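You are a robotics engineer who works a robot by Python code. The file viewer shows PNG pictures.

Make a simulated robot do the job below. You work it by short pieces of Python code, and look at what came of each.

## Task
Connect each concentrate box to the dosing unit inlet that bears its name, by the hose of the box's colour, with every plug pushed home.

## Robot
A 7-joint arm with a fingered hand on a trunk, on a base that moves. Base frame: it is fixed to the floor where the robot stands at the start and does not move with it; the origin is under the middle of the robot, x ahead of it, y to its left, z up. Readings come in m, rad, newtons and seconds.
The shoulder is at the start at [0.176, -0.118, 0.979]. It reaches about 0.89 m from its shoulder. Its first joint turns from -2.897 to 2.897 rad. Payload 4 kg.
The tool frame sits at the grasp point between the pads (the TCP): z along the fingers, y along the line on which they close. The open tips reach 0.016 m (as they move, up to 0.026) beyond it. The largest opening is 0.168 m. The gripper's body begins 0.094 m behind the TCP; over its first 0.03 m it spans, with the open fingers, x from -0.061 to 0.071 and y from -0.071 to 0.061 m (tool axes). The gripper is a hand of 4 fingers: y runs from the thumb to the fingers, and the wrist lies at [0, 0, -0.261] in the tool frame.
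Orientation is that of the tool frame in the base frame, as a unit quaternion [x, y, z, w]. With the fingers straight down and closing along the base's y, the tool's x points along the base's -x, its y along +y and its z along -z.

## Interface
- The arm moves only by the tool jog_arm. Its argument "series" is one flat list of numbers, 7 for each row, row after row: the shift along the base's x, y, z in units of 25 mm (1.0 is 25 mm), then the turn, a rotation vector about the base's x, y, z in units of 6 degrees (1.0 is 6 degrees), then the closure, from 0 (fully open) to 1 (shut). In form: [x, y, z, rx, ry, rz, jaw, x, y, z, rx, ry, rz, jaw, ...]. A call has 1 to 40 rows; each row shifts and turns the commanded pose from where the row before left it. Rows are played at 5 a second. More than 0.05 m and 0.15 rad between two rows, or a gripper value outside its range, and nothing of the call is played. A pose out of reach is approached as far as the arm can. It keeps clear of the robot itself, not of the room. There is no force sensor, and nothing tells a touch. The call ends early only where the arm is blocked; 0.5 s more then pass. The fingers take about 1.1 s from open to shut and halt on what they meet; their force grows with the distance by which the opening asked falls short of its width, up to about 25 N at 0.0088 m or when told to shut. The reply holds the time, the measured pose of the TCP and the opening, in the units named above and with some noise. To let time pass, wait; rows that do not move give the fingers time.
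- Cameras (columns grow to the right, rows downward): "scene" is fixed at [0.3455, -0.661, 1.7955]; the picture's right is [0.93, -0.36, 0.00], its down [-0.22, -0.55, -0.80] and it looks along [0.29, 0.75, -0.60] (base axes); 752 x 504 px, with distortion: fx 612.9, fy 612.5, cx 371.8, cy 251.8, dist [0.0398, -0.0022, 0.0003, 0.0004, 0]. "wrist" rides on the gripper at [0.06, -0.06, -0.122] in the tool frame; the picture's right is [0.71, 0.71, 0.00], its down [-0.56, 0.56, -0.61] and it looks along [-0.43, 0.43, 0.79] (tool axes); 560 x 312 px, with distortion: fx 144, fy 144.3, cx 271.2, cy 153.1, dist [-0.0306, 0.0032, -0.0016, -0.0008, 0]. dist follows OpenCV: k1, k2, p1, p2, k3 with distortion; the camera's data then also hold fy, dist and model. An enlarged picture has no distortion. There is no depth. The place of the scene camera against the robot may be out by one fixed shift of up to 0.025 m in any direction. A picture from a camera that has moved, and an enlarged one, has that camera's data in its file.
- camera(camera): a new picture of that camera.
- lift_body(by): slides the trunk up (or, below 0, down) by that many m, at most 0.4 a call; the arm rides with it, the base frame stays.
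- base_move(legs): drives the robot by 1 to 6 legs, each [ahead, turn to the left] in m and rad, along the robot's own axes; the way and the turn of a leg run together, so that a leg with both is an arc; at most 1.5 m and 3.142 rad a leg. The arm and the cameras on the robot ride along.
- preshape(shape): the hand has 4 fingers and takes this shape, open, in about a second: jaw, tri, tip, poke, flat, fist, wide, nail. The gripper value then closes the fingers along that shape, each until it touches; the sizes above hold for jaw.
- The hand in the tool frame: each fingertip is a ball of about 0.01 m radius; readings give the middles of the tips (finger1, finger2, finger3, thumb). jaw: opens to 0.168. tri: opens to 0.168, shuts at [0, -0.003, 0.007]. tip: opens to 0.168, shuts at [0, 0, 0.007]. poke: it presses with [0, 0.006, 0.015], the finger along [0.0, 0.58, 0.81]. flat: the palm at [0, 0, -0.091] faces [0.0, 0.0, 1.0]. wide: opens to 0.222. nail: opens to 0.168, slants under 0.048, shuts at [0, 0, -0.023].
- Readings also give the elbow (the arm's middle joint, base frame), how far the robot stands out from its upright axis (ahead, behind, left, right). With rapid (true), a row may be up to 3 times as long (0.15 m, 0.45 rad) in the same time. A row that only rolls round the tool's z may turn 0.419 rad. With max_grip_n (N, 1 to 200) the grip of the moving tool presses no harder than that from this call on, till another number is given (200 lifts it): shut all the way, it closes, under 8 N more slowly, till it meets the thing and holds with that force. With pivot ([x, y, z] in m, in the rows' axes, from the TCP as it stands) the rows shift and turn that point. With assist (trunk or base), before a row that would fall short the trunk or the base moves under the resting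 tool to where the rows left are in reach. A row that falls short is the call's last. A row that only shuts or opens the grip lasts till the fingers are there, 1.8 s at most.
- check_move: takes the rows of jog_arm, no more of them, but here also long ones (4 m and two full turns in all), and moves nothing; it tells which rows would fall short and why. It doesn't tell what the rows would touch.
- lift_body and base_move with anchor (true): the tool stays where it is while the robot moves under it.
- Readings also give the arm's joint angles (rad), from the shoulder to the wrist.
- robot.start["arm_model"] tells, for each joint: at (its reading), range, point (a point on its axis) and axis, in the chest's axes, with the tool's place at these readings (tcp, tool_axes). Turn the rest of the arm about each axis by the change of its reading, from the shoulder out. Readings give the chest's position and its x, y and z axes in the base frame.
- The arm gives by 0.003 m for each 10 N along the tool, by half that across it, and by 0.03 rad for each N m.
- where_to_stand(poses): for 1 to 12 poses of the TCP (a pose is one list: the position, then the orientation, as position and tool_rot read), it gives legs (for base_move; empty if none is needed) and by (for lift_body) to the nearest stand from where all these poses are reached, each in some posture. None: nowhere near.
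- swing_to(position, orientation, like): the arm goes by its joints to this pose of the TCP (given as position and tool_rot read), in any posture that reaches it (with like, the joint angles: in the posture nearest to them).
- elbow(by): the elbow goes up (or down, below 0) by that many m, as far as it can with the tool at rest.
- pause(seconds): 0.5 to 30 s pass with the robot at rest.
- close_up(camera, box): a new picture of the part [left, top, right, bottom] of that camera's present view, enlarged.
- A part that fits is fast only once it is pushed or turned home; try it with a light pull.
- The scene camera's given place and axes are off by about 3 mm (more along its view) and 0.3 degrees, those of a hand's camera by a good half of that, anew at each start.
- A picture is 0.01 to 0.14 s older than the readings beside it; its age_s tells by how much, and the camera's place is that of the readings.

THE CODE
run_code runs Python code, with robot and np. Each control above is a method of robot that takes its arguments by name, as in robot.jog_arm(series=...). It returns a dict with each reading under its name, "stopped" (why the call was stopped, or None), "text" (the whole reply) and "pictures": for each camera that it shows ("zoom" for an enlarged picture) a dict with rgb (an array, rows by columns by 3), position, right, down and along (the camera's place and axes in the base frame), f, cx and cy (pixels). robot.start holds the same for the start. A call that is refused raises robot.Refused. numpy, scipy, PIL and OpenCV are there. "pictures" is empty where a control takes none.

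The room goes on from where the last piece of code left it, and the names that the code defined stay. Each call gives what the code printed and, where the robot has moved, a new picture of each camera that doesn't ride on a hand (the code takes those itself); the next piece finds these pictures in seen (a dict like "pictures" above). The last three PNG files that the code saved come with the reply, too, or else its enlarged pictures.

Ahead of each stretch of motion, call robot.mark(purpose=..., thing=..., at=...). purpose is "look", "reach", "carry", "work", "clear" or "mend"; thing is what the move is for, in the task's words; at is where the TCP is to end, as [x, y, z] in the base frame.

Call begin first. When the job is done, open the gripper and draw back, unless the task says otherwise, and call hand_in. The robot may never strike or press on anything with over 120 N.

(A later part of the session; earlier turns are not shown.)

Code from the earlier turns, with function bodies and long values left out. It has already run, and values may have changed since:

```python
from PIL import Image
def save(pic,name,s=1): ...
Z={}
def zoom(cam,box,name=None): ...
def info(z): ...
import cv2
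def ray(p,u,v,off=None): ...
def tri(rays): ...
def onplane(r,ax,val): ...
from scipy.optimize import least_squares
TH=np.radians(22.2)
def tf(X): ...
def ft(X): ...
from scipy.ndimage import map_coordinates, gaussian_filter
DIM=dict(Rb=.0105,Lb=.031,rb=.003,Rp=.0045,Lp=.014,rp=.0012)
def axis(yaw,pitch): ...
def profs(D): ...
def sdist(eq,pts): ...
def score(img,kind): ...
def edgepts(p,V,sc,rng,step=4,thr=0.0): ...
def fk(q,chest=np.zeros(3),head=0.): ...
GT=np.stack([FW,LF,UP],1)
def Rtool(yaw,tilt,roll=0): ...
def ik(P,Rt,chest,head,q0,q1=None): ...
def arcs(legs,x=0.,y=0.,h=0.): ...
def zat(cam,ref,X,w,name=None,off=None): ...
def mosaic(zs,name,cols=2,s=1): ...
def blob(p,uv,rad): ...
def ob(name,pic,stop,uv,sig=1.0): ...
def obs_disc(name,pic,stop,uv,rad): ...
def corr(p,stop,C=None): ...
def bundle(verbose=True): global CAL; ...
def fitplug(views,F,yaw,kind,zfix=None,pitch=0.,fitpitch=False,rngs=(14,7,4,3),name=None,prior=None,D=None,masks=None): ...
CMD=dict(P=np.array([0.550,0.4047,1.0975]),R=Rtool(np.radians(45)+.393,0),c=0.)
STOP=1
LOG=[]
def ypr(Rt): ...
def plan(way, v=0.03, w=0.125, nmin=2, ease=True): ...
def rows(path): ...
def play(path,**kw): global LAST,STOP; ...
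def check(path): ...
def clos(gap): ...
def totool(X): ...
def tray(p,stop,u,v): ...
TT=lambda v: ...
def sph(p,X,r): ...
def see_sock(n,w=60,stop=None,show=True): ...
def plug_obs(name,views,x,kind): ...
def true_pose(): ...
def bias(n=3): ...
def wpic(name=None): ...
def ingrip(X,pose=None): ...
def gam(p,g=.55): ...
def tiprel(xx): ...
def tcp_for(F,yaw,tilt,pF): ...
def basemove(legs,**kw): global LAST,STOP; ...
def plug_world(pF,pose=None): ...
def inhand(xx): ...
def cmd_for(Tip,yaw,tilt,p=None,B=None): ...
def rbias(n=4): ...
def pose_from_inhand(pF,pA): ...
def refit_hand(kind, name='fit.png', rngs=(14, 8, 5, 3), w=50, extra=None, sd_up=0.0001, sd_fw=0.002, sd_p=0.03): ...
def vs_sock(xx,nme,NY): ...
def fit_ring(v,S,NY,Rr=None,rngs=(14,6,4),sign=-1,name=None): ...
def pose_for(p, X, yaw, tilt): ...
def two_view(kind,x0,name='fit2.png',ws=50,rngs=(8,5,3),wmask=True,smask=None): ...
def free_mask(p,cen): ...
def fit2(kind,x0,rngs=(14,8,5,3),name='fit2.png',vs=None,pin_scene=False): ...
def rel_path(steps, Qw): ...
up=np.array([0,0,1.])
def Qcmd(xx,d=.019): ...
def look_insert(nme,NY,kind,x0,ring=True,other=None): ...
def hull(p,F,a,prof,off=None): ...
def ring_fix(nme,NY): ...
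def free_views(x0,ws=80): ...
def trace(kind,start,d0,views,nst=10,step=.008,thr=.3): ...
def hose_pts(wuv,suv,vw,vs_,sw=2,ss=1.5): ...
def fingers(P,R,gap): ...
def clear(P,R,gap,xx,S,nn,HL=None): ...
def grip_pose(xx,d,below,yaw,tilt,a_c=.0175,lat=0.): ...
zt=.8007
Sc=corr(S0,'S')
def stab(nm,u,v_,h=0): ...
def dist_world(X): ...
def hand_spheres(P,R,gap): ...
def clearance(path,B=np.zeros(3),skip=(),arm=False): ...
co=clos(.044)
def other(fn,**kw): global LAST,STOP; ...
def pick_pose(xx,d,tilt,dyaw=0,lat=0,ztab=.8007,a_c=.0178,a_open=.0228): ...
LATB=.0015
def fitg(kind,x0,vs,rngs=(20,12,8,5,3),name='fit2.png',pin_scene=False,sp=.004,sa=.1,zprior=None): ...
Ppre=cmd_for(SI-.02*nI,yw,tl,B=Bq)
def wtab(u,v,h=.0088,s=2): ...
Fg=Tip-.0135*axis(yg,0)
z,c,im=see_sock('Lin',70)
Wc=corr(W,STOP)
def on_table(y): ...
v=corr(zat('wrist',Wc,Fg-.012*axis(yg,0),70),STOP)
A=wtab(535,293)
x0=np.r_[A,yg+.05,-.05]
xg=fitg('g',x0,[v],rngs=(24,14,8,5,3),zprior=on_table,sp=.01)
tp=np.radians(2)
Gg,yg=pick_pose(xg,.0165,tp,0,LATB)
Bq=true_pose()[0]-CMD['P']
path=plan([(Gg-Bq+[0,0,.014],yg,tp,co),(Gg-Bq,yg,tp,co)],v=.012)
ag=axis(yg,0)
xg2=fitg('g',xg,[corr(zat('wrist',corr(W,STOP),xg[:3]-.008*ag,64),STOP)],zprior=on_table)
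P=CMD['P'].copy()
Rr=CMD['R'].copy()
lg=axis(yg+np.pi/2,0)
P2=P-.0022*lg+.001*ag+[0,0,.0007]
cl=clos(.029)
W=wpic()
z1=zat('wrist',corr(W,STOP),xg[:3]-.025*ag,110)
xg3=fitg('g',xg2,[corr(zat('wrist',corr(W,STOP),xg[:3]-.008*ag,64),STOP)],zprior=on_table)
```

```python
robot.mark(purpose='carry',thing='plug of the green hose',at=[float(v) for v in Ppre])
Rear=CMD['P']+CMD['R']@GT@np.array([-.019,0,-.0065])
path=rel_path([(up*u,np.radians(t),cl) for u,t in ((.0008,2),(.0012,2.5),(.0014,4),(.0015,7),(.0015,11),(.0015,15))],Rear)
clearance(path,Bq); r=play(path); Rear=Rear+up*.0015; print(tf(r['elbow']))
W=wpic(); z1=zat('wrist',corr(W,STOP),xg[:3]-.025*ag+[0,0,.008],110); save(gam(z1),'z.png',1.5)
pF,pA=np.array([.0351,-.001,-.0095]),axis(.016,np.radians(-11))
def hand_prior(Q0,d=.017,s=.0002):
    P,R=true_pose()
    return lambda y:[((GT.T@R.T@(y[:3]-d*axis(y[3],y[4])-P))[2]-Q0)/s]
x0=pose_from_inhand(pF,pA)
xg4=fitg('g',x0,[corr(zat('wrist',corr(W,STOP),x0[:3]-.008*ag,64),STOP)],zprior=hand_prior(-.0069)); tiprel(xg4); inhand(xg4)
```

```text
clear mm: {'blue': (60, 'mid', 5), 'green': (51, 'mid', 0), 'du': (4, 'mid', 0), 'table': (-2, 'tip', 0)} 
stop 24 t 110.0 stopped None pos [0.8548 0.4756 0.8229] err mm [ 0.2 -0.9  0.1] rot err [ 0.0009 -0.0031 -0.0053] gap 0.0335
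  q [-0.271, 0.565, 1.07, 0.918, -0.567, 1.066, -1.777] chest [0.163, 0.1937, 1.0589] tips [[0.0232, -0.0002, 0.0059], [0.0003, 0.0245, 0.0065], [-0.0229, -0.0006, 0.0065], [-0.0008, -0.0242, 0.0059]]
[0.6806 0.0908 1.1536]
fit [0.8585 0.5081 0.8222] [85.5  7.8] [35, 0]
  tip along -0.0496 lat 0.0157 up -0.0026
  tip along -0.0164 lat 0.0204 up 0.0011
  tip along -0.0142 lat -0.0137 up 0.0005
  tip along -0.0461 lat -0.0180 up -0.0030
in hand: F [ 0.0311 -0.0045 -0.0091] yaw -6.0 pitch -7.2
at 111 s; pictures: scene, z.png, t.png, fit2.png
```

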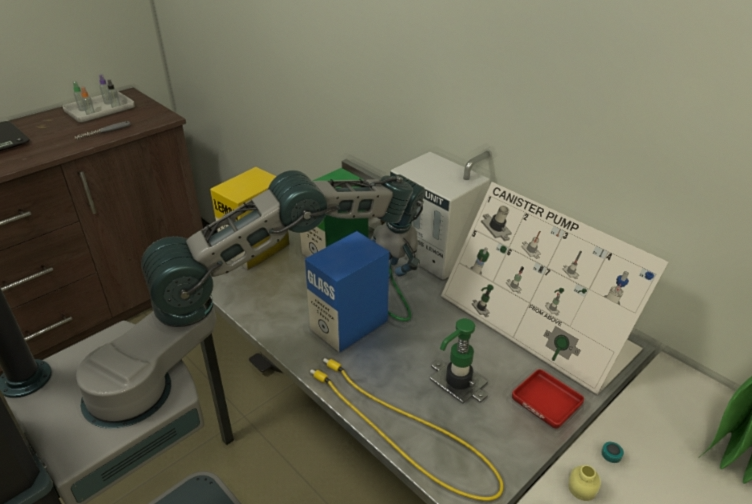

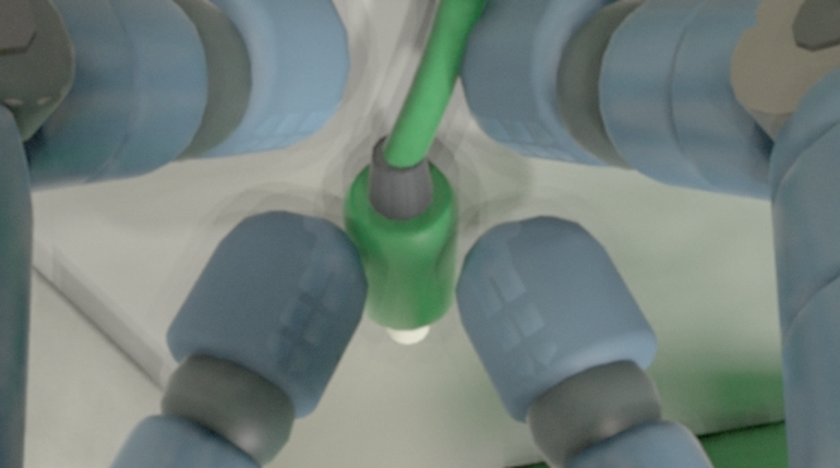

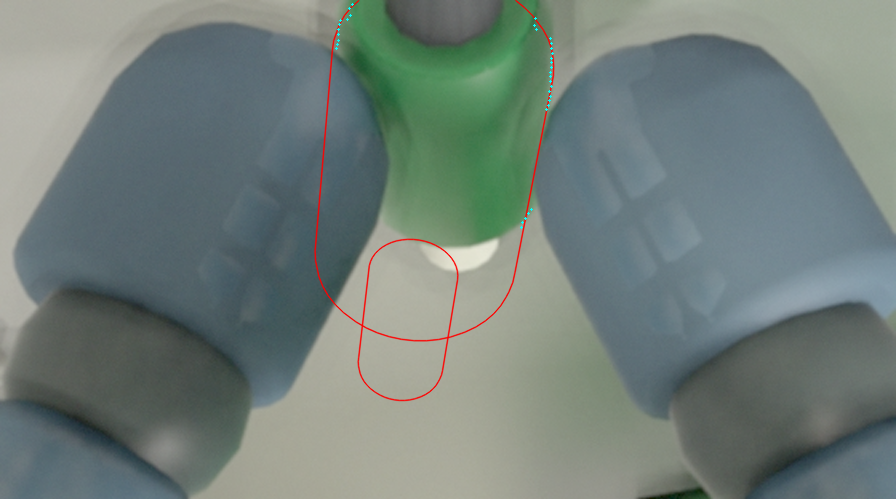

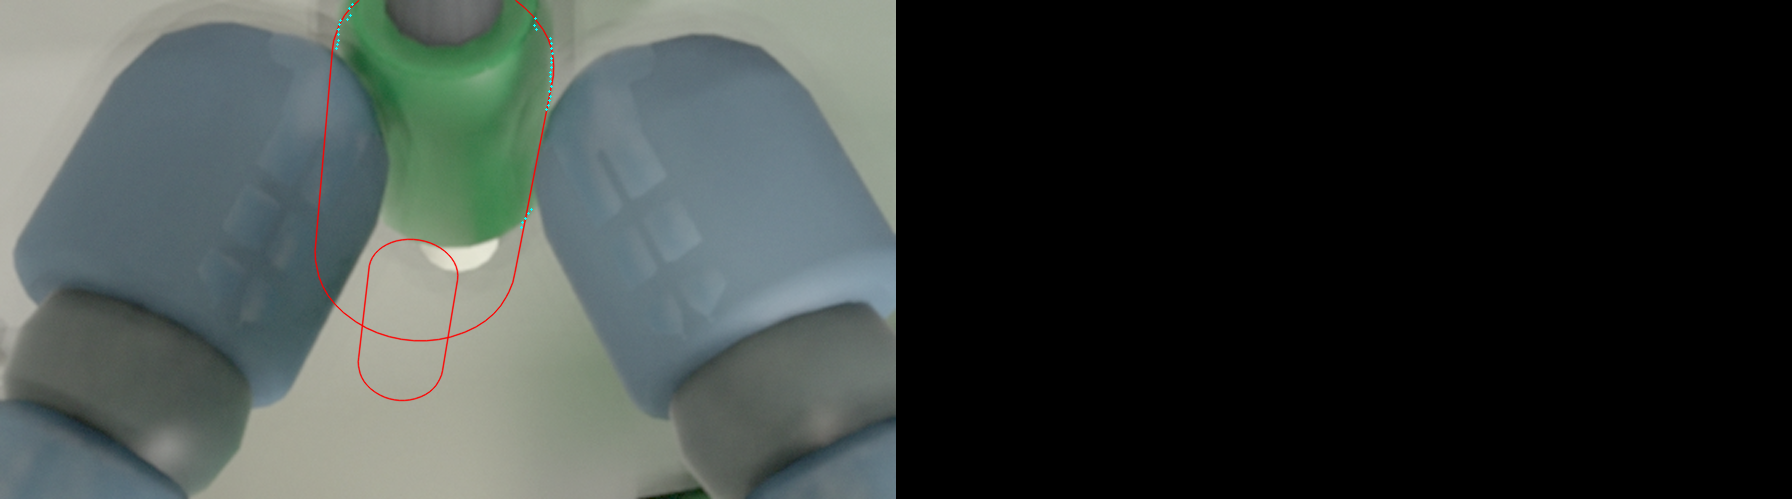

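```python
import os
def fitg(kind,x0,vs,rngs=(20,12,8,5,3),name='fit2.png',pin_scene=False,sp=.004,sa=.1,zprior=None):
    pr=profs(DIM); vs=vs[:2]
    SC=[(score(p['rgb'],kind),score(p['rgb'],'w')) for p in vs]; x=x0.copy()
    for rng in rngs:
        E=[]; a=axis(x[3],x[4])
        for j,(p,(sb,sw)) in enumerate(zip(vs,SC)):
            Vb,eb=hull(p,x[:3],a,pr[0]); Vp,ep=hull(p,x[:3],a,pr[1])
            e=edgepts(p,Vb,sb,rng,3 if j==0 else 2,.02)
            if len(e):
                d=e-Vb.mean(0); d/=np.linalg.norm(d,axis=1)[:,None]; o=e+5*d; im=gaussian_filter(np.asarray(p['rgb'],float),(1,1,0))
                c=np.stack([map_coordinates(im[...,k],[o[:,1],o[:,0]],order=1,mode='nearest') for k in range(3)],1)
                e=e[((c[:,2]-c[:,0])/(c.sum(1)+30)*3<.10)&(c.mean(1)>25)]
            E.append((j,0,e))
            if j==0 or pin_scene:
                e=edgepts(p,Vp,sw,rng,2,.015)
                if len(e): e=e[sdist(eb,e)>3]
                E.append((j,1,e))
        def res(y):
            a=axis(y[3],y[4]); r=np.concatenate([sdist(hull(vs[j],y[:3],a,pr[k])[1],e)*(1.5 if j else 1) for j,k,e in E if len(e)])
            r=np.sign(r)*np.sqrt(np.log1p((r/1.2)**2))*1.2
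            return np.r_[r,(y[:3]-x0[:3])/sp,(y[3:]-x0[3:])/sa,zprior(y) if zprior else []]
        x=least_squares(res,x,x_scale=[.001]*3+[.05]*2).x
    ims=[]
    for j,p in enumerate(vs):
        im=np.ascontiguousarray(gam(p)['rgb']); s=1.6 if j==0 else 1; im=cv2.resize(im,None,fx=s,fy=s,interpolation=cv2.INTER_CUBIC)
        for q in pr: cv2.polylines(im,[np.round(((hull(p,x[:3],axis(x[3],x[4]),q)[0]+.5)*s-.5)*16).astype(np.int32)],True,(255,0,0),1,cv2.LINE_AA,4)
        for q in np.concatenate([e for jj,k,e in E if jj==j]): cv2.circle(im,tuple(np.round((q+.5)*s-.5).astype(int).tolist()),1,(0,255,255),-1)
        ims.append(im)
    if name: mosaic(ims,name,len(ims))
    print('fit',x[:3],np.degrees(x[3:]).round(1),[len(e) for _,_,e in E]); return x
v=corr(zat('wrist',corr(W,STOP),xg3[:3]-.008*ag,64),STOP)
xg4=fitg('g',xg3,[v],zprior=on_table); tiprel(xg4); inhand(xg4)
```

```text
fit [0.8548 0.5109 0.8091] [93.4 -7.7] [107, 31]
  tip along -0.0492 lat 0.0188 up -0.0029
  tip along -0.0179 lat 0.0190 up 0.0096
  tip along -0.0203 lat -0.0151 up 0.0090
  tip along -0.0504 lat -0.0151 up -0.0029
in hand: F [ 0.0305 -0.0008 -0.0225] yaw 2.2 pitch -22.7
at 111 s; pictures: fit2.png
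```

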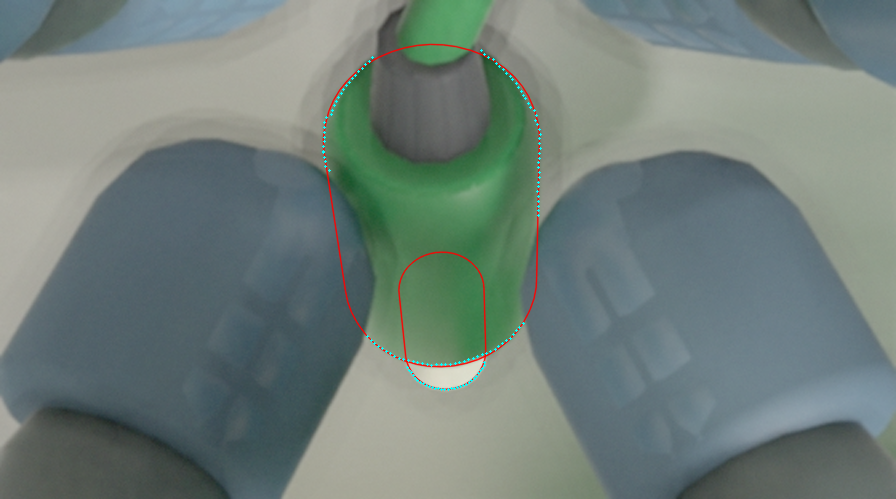

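```python
robot.mark(purpose='mend',thing='plug of the green hose',at=[float(v) for v in P2])
tp=np.radians(2); yg2=yg-np.radians(1.5); P3=P2+.0008*lg+.0005*ag; P3[2]=.8185; co=clos(.042)
path=plan([(P3,yg2,tp,co)],v=.004,w=.05); path=[(p_,R_,co) for p_,R_,c_ in path]
cl=clos(.026)
r=play(path+[(P3,Rtool(yg2,tp),clos(.036)),(P3,Rtool(yg2,tp),cl)],max_grip_n=4)
W=wpic(); z1=zat('wrist',corr(W,STOP),xg[:3]-.025*ag,110); save(gam(z1),'z.png',1.5)
v=corr(zat('wrist',corr(W,STOP),xg3[:3]-.008*ag,64),STOP)
xg5=fitg('g',xg4,[v],zprior=on_table); tiprel(xg5); inhand(xg5)
xf=fitg('g',xg5,[v],rngs=(4,3),name=None,sp=.02); inhand(xf)
```

```text
stop 25 t 114.0 stopped None pos [0.8521 0.4779 0.8191] err mm [-1.7 -1.1  0.6] rot err [ 0.0045 -0.0011 -0.0011] gap 0.0277
  q [-0.36, 0.504, 1.103, 0.822, -0.108, 1.204, -2.012] chest [0.1628, 0.1938, 1.0589] tips [[0.0195, -0.0006, 0.0048], [0.0002, 0.0236, 0.0053], [-0.0243, 0.0003, 0.0067], [0.0001, -0.021, 0.0056]]
fit [0.8513 0.5096 0.8094] [93.5 -4.7] [115, 38]
  tip along -0.0451 lat 0.0153 up 0.0007
  tip along -0.0144 lat 0.0170 up 0.0039
  tip along -0.0154 lat -0.0168 up 0.0025
  tip along -0.0474 lat -0.0127 up -0.0003
in hand: F [ 0.0313  0.0007 -0.011 ] yaw 3.4 pitch -6.9
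fit [0.8513 0.5093 0.8097] [93.5 -4.9] [115, 36]
in hand: F [ 0.031   0.0007 -0.0106] yaw 3.4 pitch -7.2
at 114 s; pictures: scene, z.png, fit2.png
```

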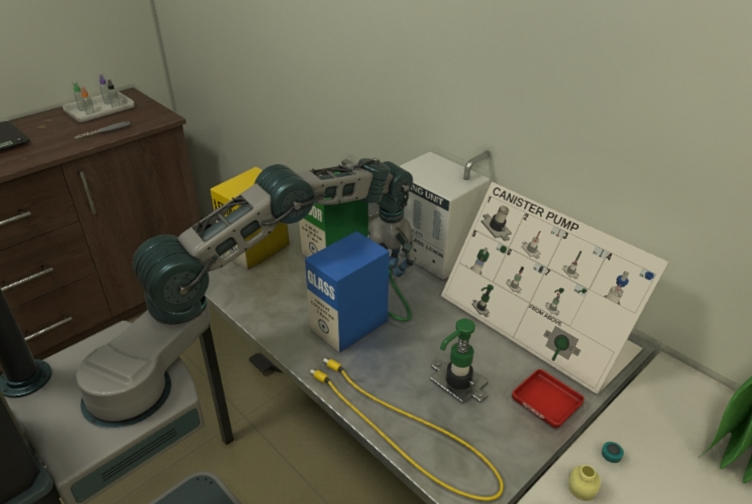

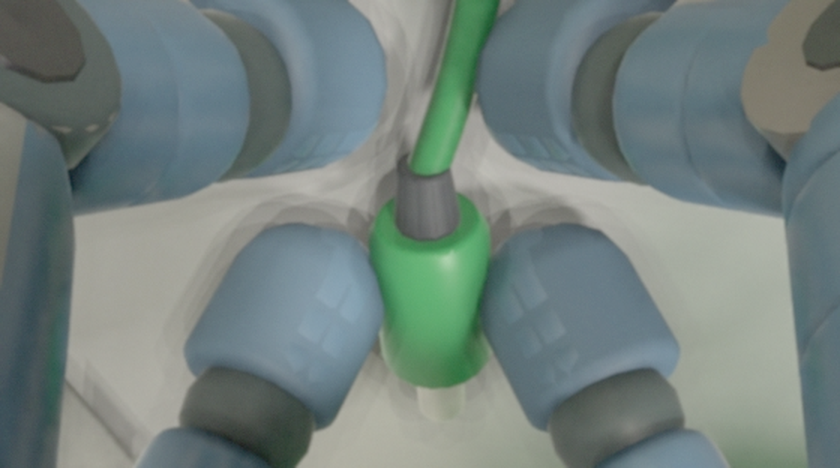

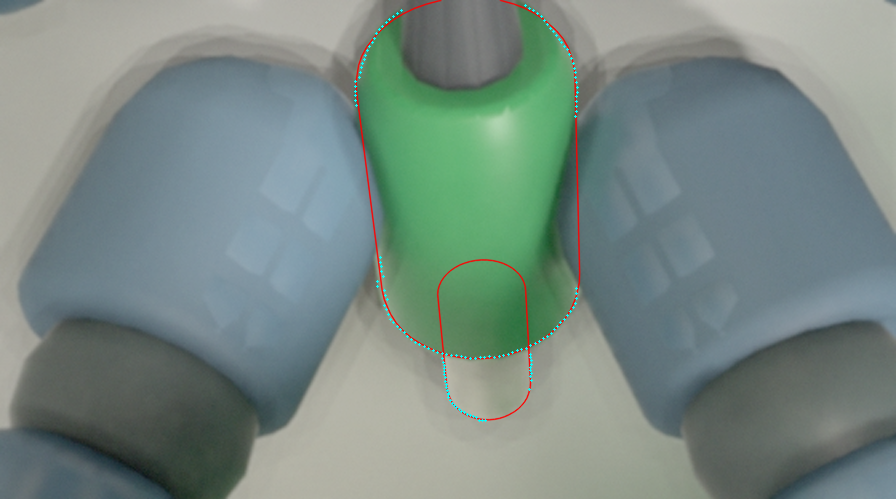

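```python
robot.mark(purpose='carry',thing='plug of the green hose',at=[float(v) for v in Ppre])
Rear=CMD['P']+CMD['R']@GT@np.array([-.0143,0,-.0052])
path=rel_path([(-up*u,np.radians(t),cl) for u,t in ((0,4),(.0002,8),(.0004,12),(.0006,16),(.0006,20))],Rear)
clearance(path,Bq,arm=True); r=play(path); Rear=Rear-up*.0006; print(tf(r['elbow']))
W=wpic(); z1=zat('wrist',corr(W,STOP),xg[:3]-.025*ag+[0,0,.008],110); save(gam(z1),'z.png',1.5)
v=corr(zat('wrist',corr(W,STOP),xg5[:3]-.008*ag+[0,0,.008],70),STOP)
def multi_fit(kind,v,cands,**kw):
    best=None
    for x0 in cands:
        import io,contextlib
        with contextlib.redirect_stdout(io.StringIO()): x=fitg(kind,x0,[v],name=None,**kw)
        a=axis(*x[3:]); pr=profs(DIM); sb,sw=score(v['rgb'],kind),score(v['rgb'],'w'); sc=0
        Vb,eb=hull(v,x[:3],a,pr[0]); Vp,ep=hull(v,x[:3],a,pr[1])
        e=edgepts(v,Vb,sb,3,3,.03); sc+=(np.abs(sdist(eb,e))<1.2).sum() if len(e) else 0
        e=edgepts(v,Vp,sw,3,2,.015); sc+=((np.abs(sdist(ep,e))<1.2)&(sdist(eb,e)>3)).sum() if len(e) else 0
        if best is None or sc>best[0]: best=(sc,x)
    return fitg(kind,best[1],[v],rngs=(5,3),**kw)
def hand_cands(Q,d,yaws=(3,),pitches=(-7,-15,-23),dz=(0,)):
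    out=[]
    for y_ in yaws:
        for p_ in pitches:
            for z_ in dz:
                A=axis(np.radians(y_),np.radians(p_)); out.append(pose_from_inhand(np.array(Q)+[0,0,z_]+d*A,A))
    return out
Q=np.array([.0163,0,-.009])
xg6=multi_fit('g',v,hand_cands(Q,.015,dz=(0,-.005)),sp=.01); tiprel(xg6); inhand(xg6)
```

```text
clear mm: {'blue': (33, 'j5', 4), 'green': (51, 'mid', 0), 'du': (5, 'mid', 0), 'table': (-2, 'tip', 4)} [-0.24  0.58  1.06  0.97 -0.67  0.99 -1.72]
stop 26 t 115.6 stopped None pos [0.8521 0.4745 0.8236] err mm [-1.7 -2.1  1.6] rot err [ 0.0031 -0.0047 -0.0022] gap 0.0264
  q [-0.255, 0.6, 1.056, 0.976, -0.67, 0.983, -1.728] chest [0.1624, 0.1938, 1.0589] tips [[0.0222, 0.0004, 0.0072], [0.0, 0.0229, 0.0069], [-0.023, -0.0005, 0.0074], [0.0002, -0.0221, 0.0065]]
[0.6751 0.0796 1.1543]
fit [0.8521 0.51   0.8191] [93.2  2.9] [92, 36]
  tip along -0.0468 lat 0.0186 up -0.0053
  tip along -0.0168 lat 0.0172 up 0.0044
  tip along -0.0186 lat -0.0155 up 0.0040
  tip along -0.0491 lat -0.0128 up -0.0045
in hand: F [ 0.0317 -0.0001 -0.0164] yaw 3.2 pitch -17.2
at 116 s; pictures: scene, z.png, fit2.png
```

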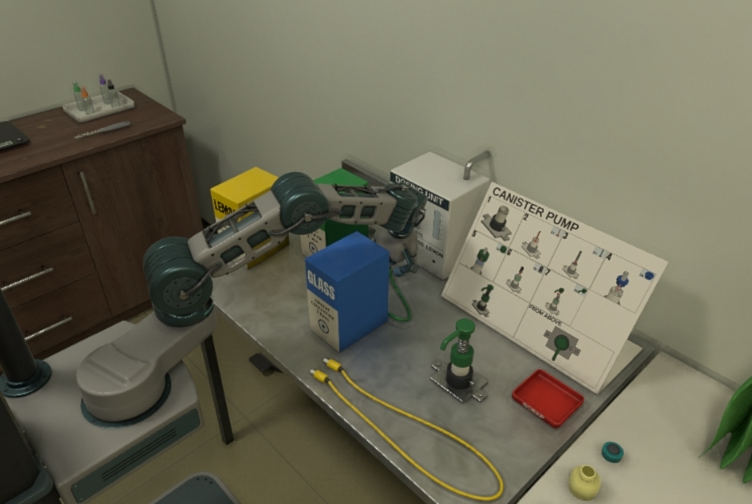

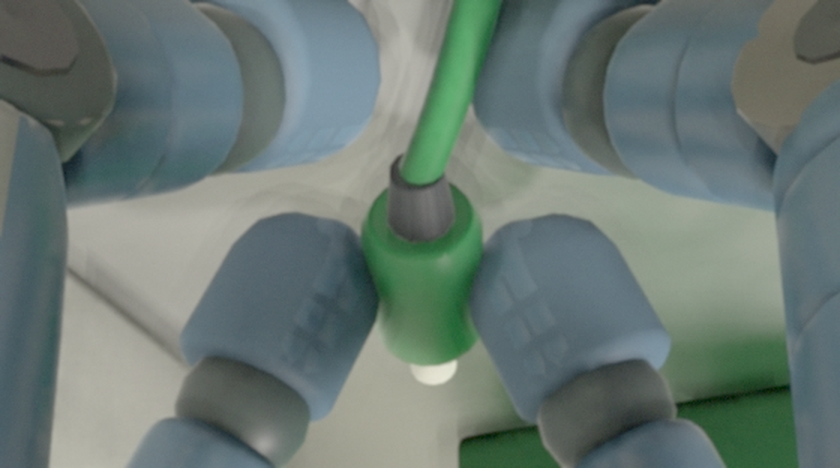

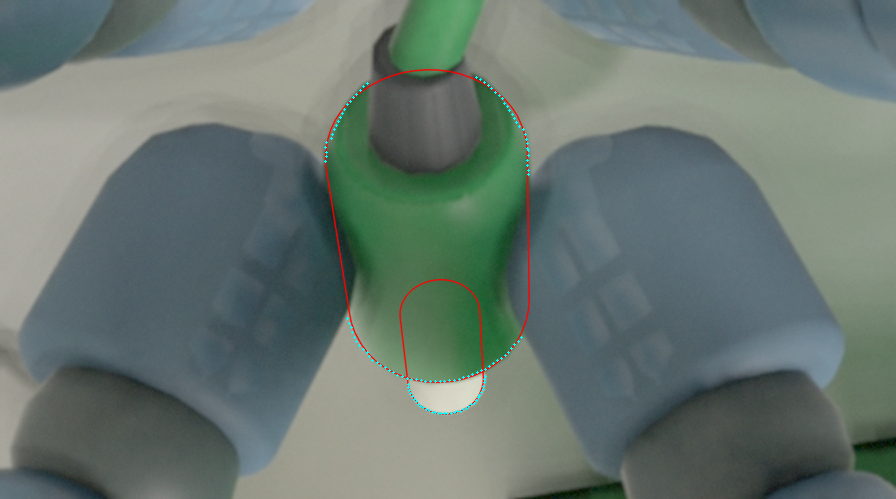

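```python
path=rel_path([(up*u,np.radians(t),cl) for u,t in ((.0003,23.5),(.0006,27))],Rear)
clearance(path,Bq,arm=True); r=play(path); Rear=Rear+up*.0006
W=wpic(); v=corr(zat('wrist',corr(W,STOP),xg6[:3]-.008*ag+[0,0,.004],70),STOP)
f,d_=inhand(xg6)
xg7=multi_fit('g',v,hand_cands(np.array([.0165,0,-.0115]),.016,pitches=(-17,-23),dz=(0,-.003)),sp=.01); tiprel(xg7); inhand(xg7)
Image.open('fit2.png').save('a.png')
cs=clos(.012)
r=play([(CMD['P'],CMD['R'],cs)],max_grip_n=25)
W=wpic(); z1=zat('wrist',corr(W,STOP),xg7[:3]-.025*ag,110); save(gam(z1),'z.png',1.5)
v=corr(zat('wrist',corr(W,STOP),xg7[:3]-.008*ag,70),STOP)
xg8=multi_fit('g',v,hand_cands(np.array([.0145,0,-.008]),.016,pitches=(-20,-28,-35),dz=(0,-.004),yaws=(5,)),sp=.01); tiprel(xg8); inhand(xg8)
```

```text
clear mm: {'blue': (20, 'j5', 1), 'du': (12, 'mid', 0), 'table': (-2, 'tip', 0)} [-0.18  0.58  1.09  0.98 -0.83  0.91 -1.67]
stop 27 t 116.5 stopped None pos [0.8531 0.4739 0.825 ] err mm [-0.7 -1.4  1.1] rot err [ 0.003  -0.0002 -0.0042] gap 0.025
  q [-0.185, 0.592, 1.075, 0.997, -0.827, 0.901, -1.669] chest [0.1627, 0.1938, 1.0589] tips [[0.0222, 0.0004, 0.0072], [0.0, 0.0229, 0.0069], [-0.023, -0.0005, 0.0074], [-0.0001, -0.0224, 0.0067]]
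in hand: F [ 0.0294  0.001  -0.0217] yaw 3.5 pitch -24.2
fit [0.8523 0.5093 0.8232] [92.3  3.9] [82, 25]
  tip along -0.0458 lat 0.0170 up -0.0086
  tip along -0.0169 lat 0.0161 up 0.0042
  tip along -0.0183 lat -0.0167 up 0.0037
  tip along -0.0476 lat -0.0148 up -0.0082
in hand: F [ 0.0306  0.0008 -0.0177] yaw 2.5 pitch -23.3
stop 28 t 117.4 stopped None pos [0.8518 0.4721 0.8235] err mm [-2.  -3.2 -0.4] rot err [ 0.0061  0.0025 -0.0008] gap 0.0194
  q [-0.185, 0.592, 1.079, 0.997, -0.827, 0.899, -1.669] chest [0.1629, 0.1938, 1.0589] tips [[0.0171, -0.0002, 0.0044], [0.0003, 0.022, 0.008], [-0.023, -0.0005, 0.0074], [-0.0006, -0.0152, 0.0062]]
fit [0.8521 0.5195 0.8091] [98.3 -9.5] [26, 0]
  tip along -0.0540 lat 0.0203 up -0.0041
  tip along -0.0295 lat 0.0203 up 0.0096
  tip along -0.0339 lat -0.0118 up 0.0096
  tip along -0.0546 lat -0.0030 up -0.0050
in hand: F [ 0.0355 -0.0005 -0.0345] yaw 10.0 pitch -36.5
at 119 s; pictures: scene, a.png, z.png, fit2.png
```

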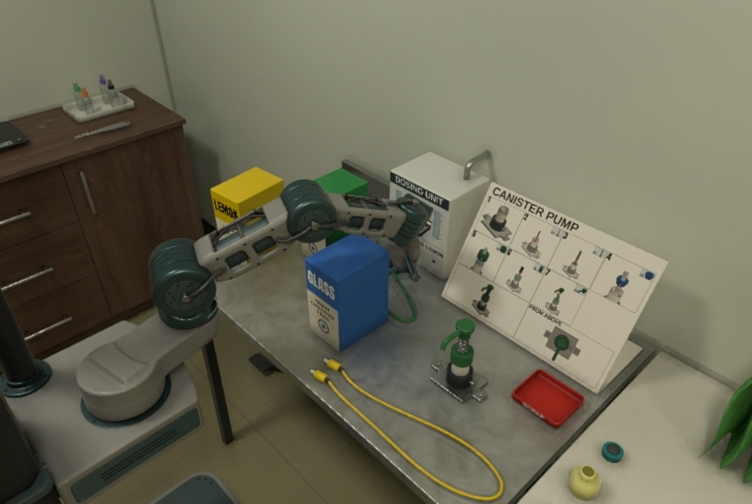

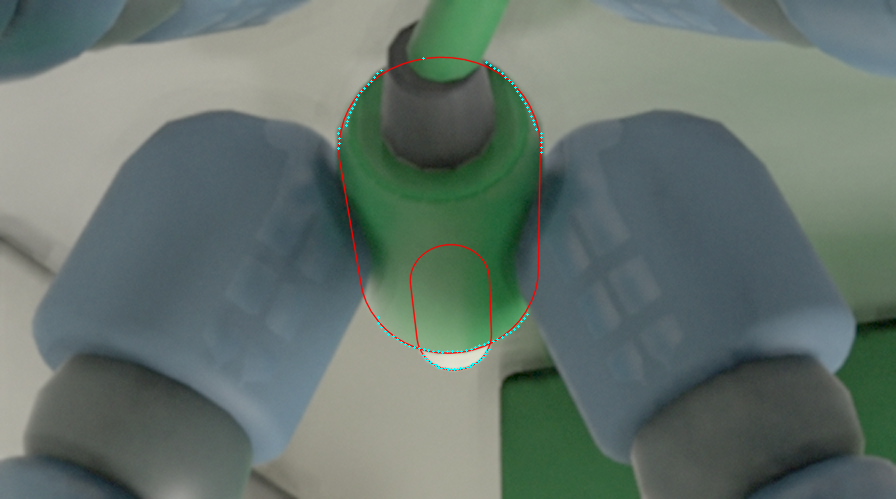

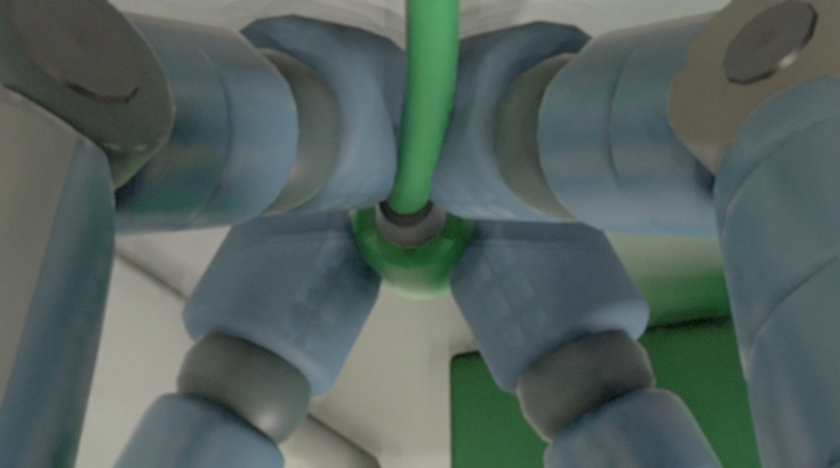

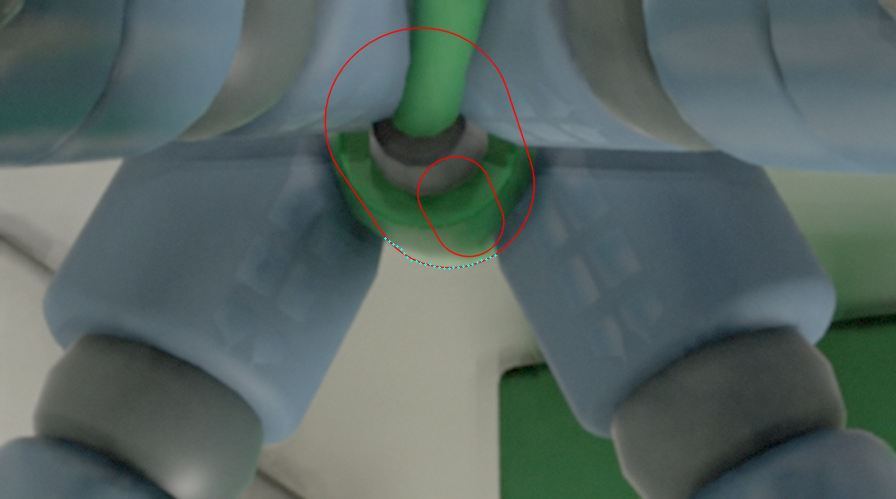

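```python
W=wpic(); z=zat('wrist',corr(W,STOP),true_pose()[0]+true_pose()[1]@GT@np.array([.008,0,-.002]),44); Z['w28']=z; save(gam(z,.5),'z.png',2.4); info(z)
z=zat('scene',Sc,xg7[:3],70); save(gam(z,.6),'z2.png',1.5)
```

```text
{'position': [0.8532, 0.3428, 0.8924], 'right': [-1.0, -0.0015, 0.0019], 'down': [0.0011, 0.4206, 0.9072], 'along': [-0.0021, 0.9072, -0.4206], 'f': 1829.7, 'cx': 256.5, 'cy': 195.2, 'age_s': 0.037} (312, 560, 3)
at 123 s; pictures: z.png, z2.png
```

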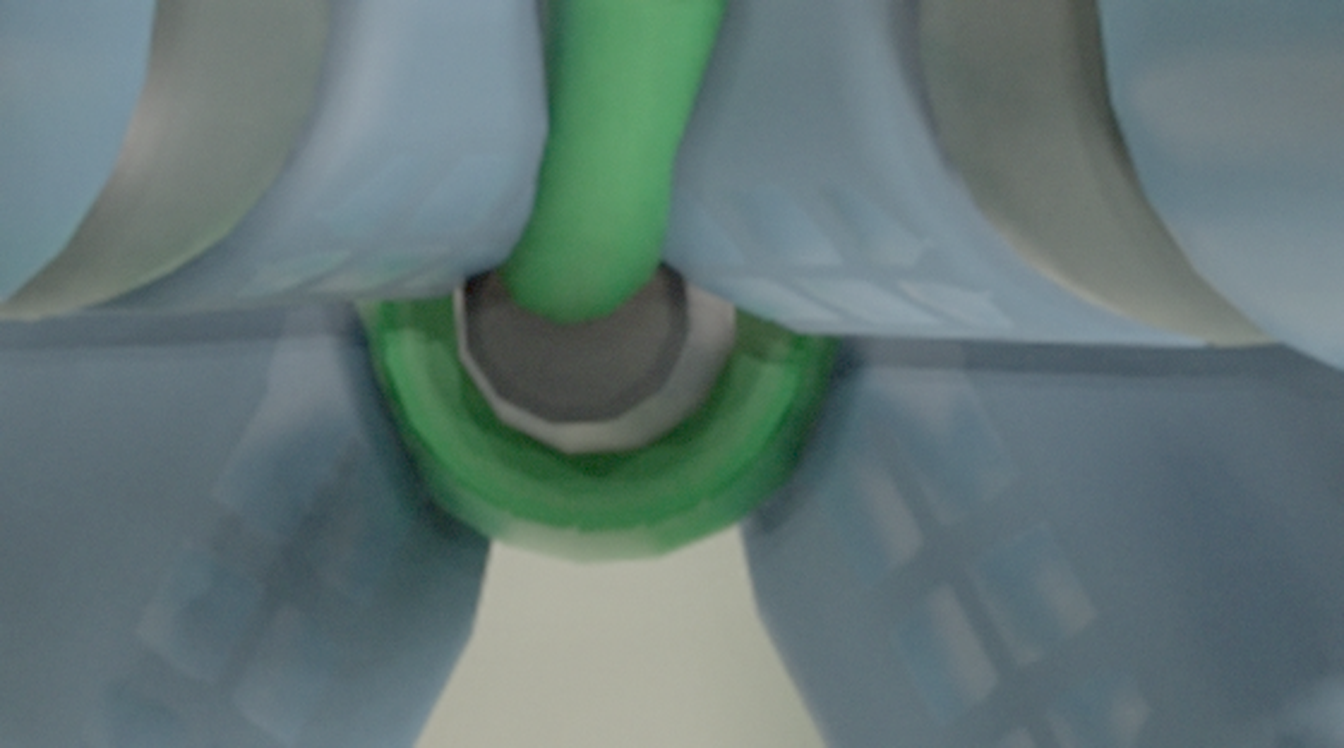

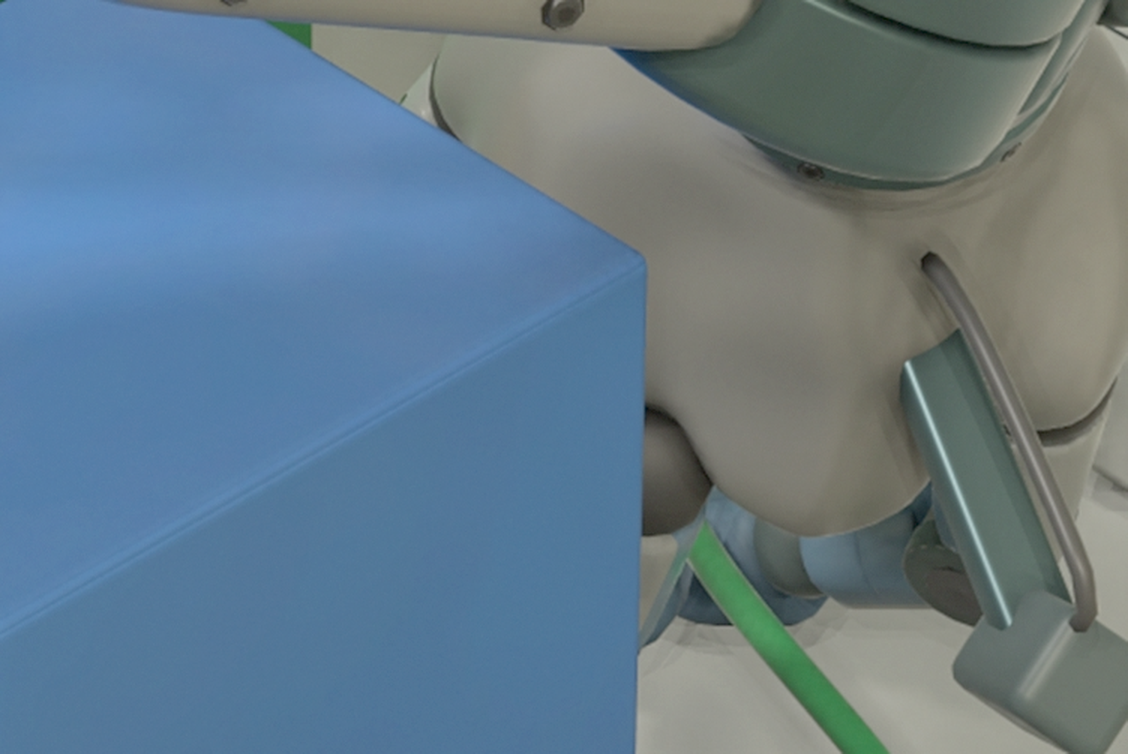

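```python
t25=np.radians(25); Bq=np.mean([l[3]-l[1] for l in LOG[-5:]],0); print(Bq)
Pdown=ft([.785,.205,.826])
robot.mark(purpose='carry',thing='green hose to the open table before the FLOOR box',at=[float(v) for v in Pdown])
y0=ypr(CMD['R'])[0]
way=[(CMD['P']+[0,0,.04]+ft([-.004,.008,0]),y0,t25,cs),(ft([.93,.145,.99]),TH+np.radians(62),np.radians(22),cs),(ft([.86,.18,1.085]),TH+np.radians(45),np.radians(22),cs),(ft([.80,.23,1.07]),TH+np.radians(5),t25,cs),(ft([.775,.245,.96]),TH,t25,cs)]
path=plan(way,v=.028,w=.10); clearance(path,Bq,arm=True); check(path)
```

```text
[-0.0012 -0.0017  0.0006]
clear mm: {'blue': (21, 'mid', 6), 'green': (45, 'mid', 5), 'du': (18, 'mid', 0), 'table': (14, 'tip', 0)} [-0.88  0.89 -0.08  2.23 -0.01  0.56 -0.79]
24 rows: every row is in reach
fingertips at the last pose, as now bent (base frame): [[0.618, 0.522, 0.957], [0.632, 0.537, 0.96], [0.644, 0.511, 0.961], [0.621, 0.51, 0.954]]
at 123 s; pictures: scene
```

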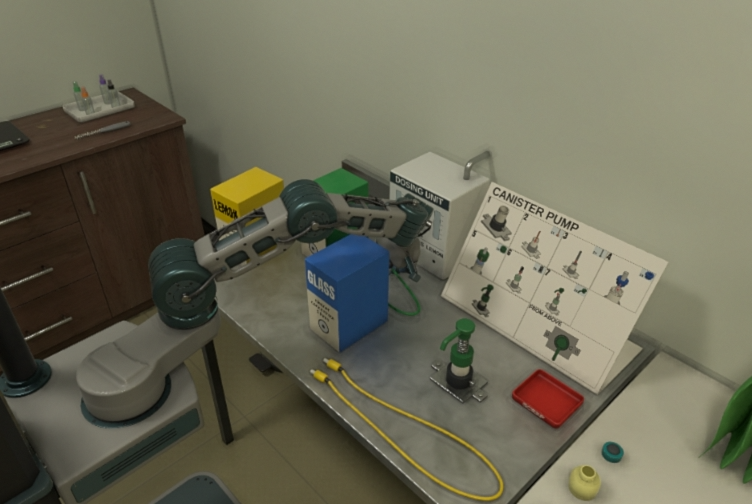

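```python
path=plan(way[:4],v=.028,w=.10); r=play(path); print(tf(r['elbow']))
W=wpic(); save(gam(W,.7),'w.png',2)
Pm,Rm=true_pose()
z=zat('scene',Sc,Pm+[-.05,0,-.02],220); Z['s29']=z; save(gam(z,.7),'z.png',1.6)
z=zat('scene',Sc,Pm+Rm@GT@np.array([.02,0,-.012]),50); Z['s29b']=z; save(gam(z,.6),'z2.png',1.5)
Z['w29']=zat('wrist',corr(W,STOP),Pm+Rm@GT@np.array([.008,0,-.002]),44)
```

```text
stop 29 t 127.4 stopped None pos [0.6525 0.5145 1.0696] err mm [-1.3 -0.7 -0.4] rot err [ 0.0027 -0.0101 -0.007 ] gap 0.0187
  q [-0.817, 0.922, -0.124, 1.885, -0.133, 0.937, -0.846] chest [0.1626, 0.1939, 1.0589] tips [[0.007, -0.0002, 0.001], [0.0006, 0.0185, 0.0057], [-0.021, 0.0004, 0.0058], [0.0005, -0.0084, 0.0018]]
[0.3998 0.2366 1.3239]
at 127 s; pictures: scene, w.png, z.png, z2.png
```

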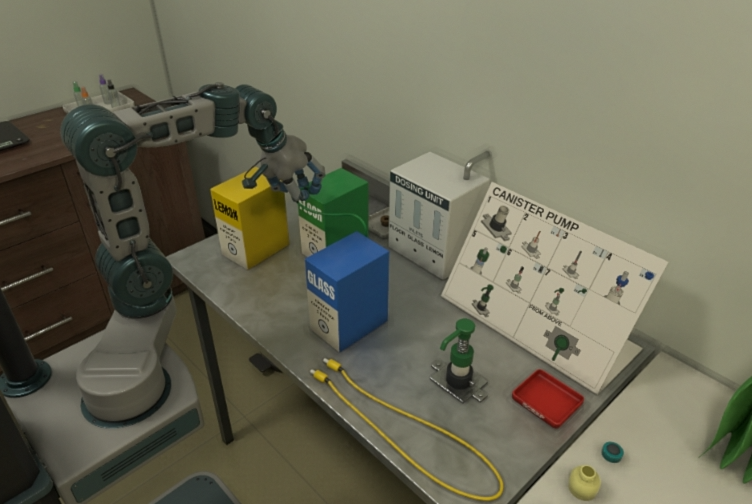

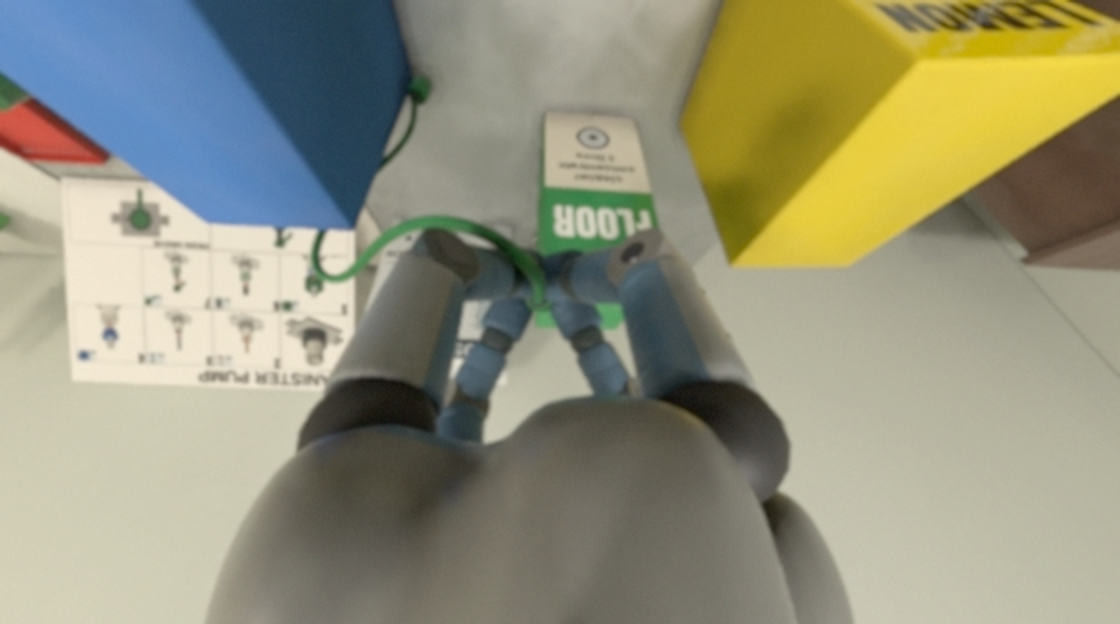

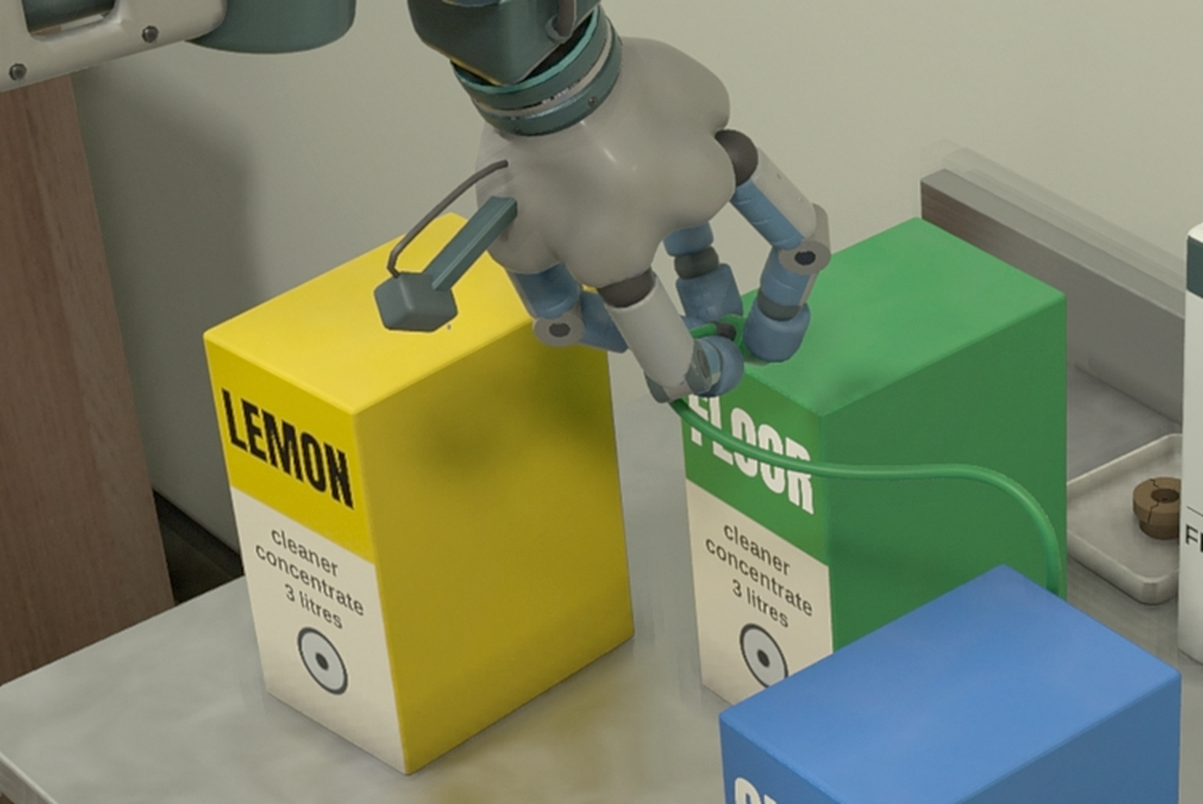

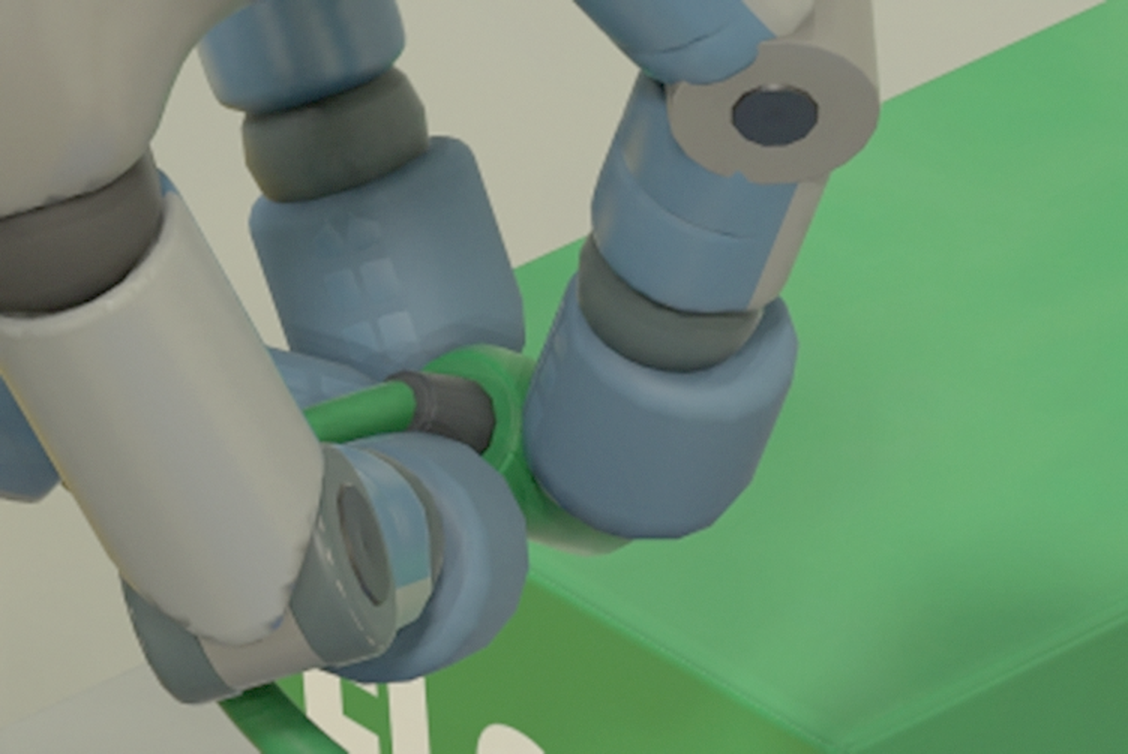

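```python
z=zoom('wrist',[150,15,260,150]); Z['w29c']=z; save(gam(z,.55),'z.png',2.4)
z=zoom('wrist',[185,28,235,62]); Z['w29d']=z; save(gam(z,.5),'z2.png',1.5)
Wc=corr(W,STOP)
for h in (.009,.03,.06,.09): print(h,tf(onplane(ray(Wc,419/2,89/2),2,zt+h)))
print(tri([ray(Wc,330/2,277/2),ray(corr(Z['s29'],'S'),1010/1.6,482/1.6)]))
save(gam(Z['w29'],.5),'z3.png',2)
```

```text
0.009 [0.8434 0.1028 0.8097]
0.03 [0.8325 0.1101 0.8307]
0.06 [0.8169 0.1206 0.8607]
0.09 [0.8013 0.131  0.8907]
(array([0.7427, 0.4033, 1.0439]), [0.001050118949512815, 0.001050118949512826])
at 127 s; pictures: z.png, z2.png, z3.png
```

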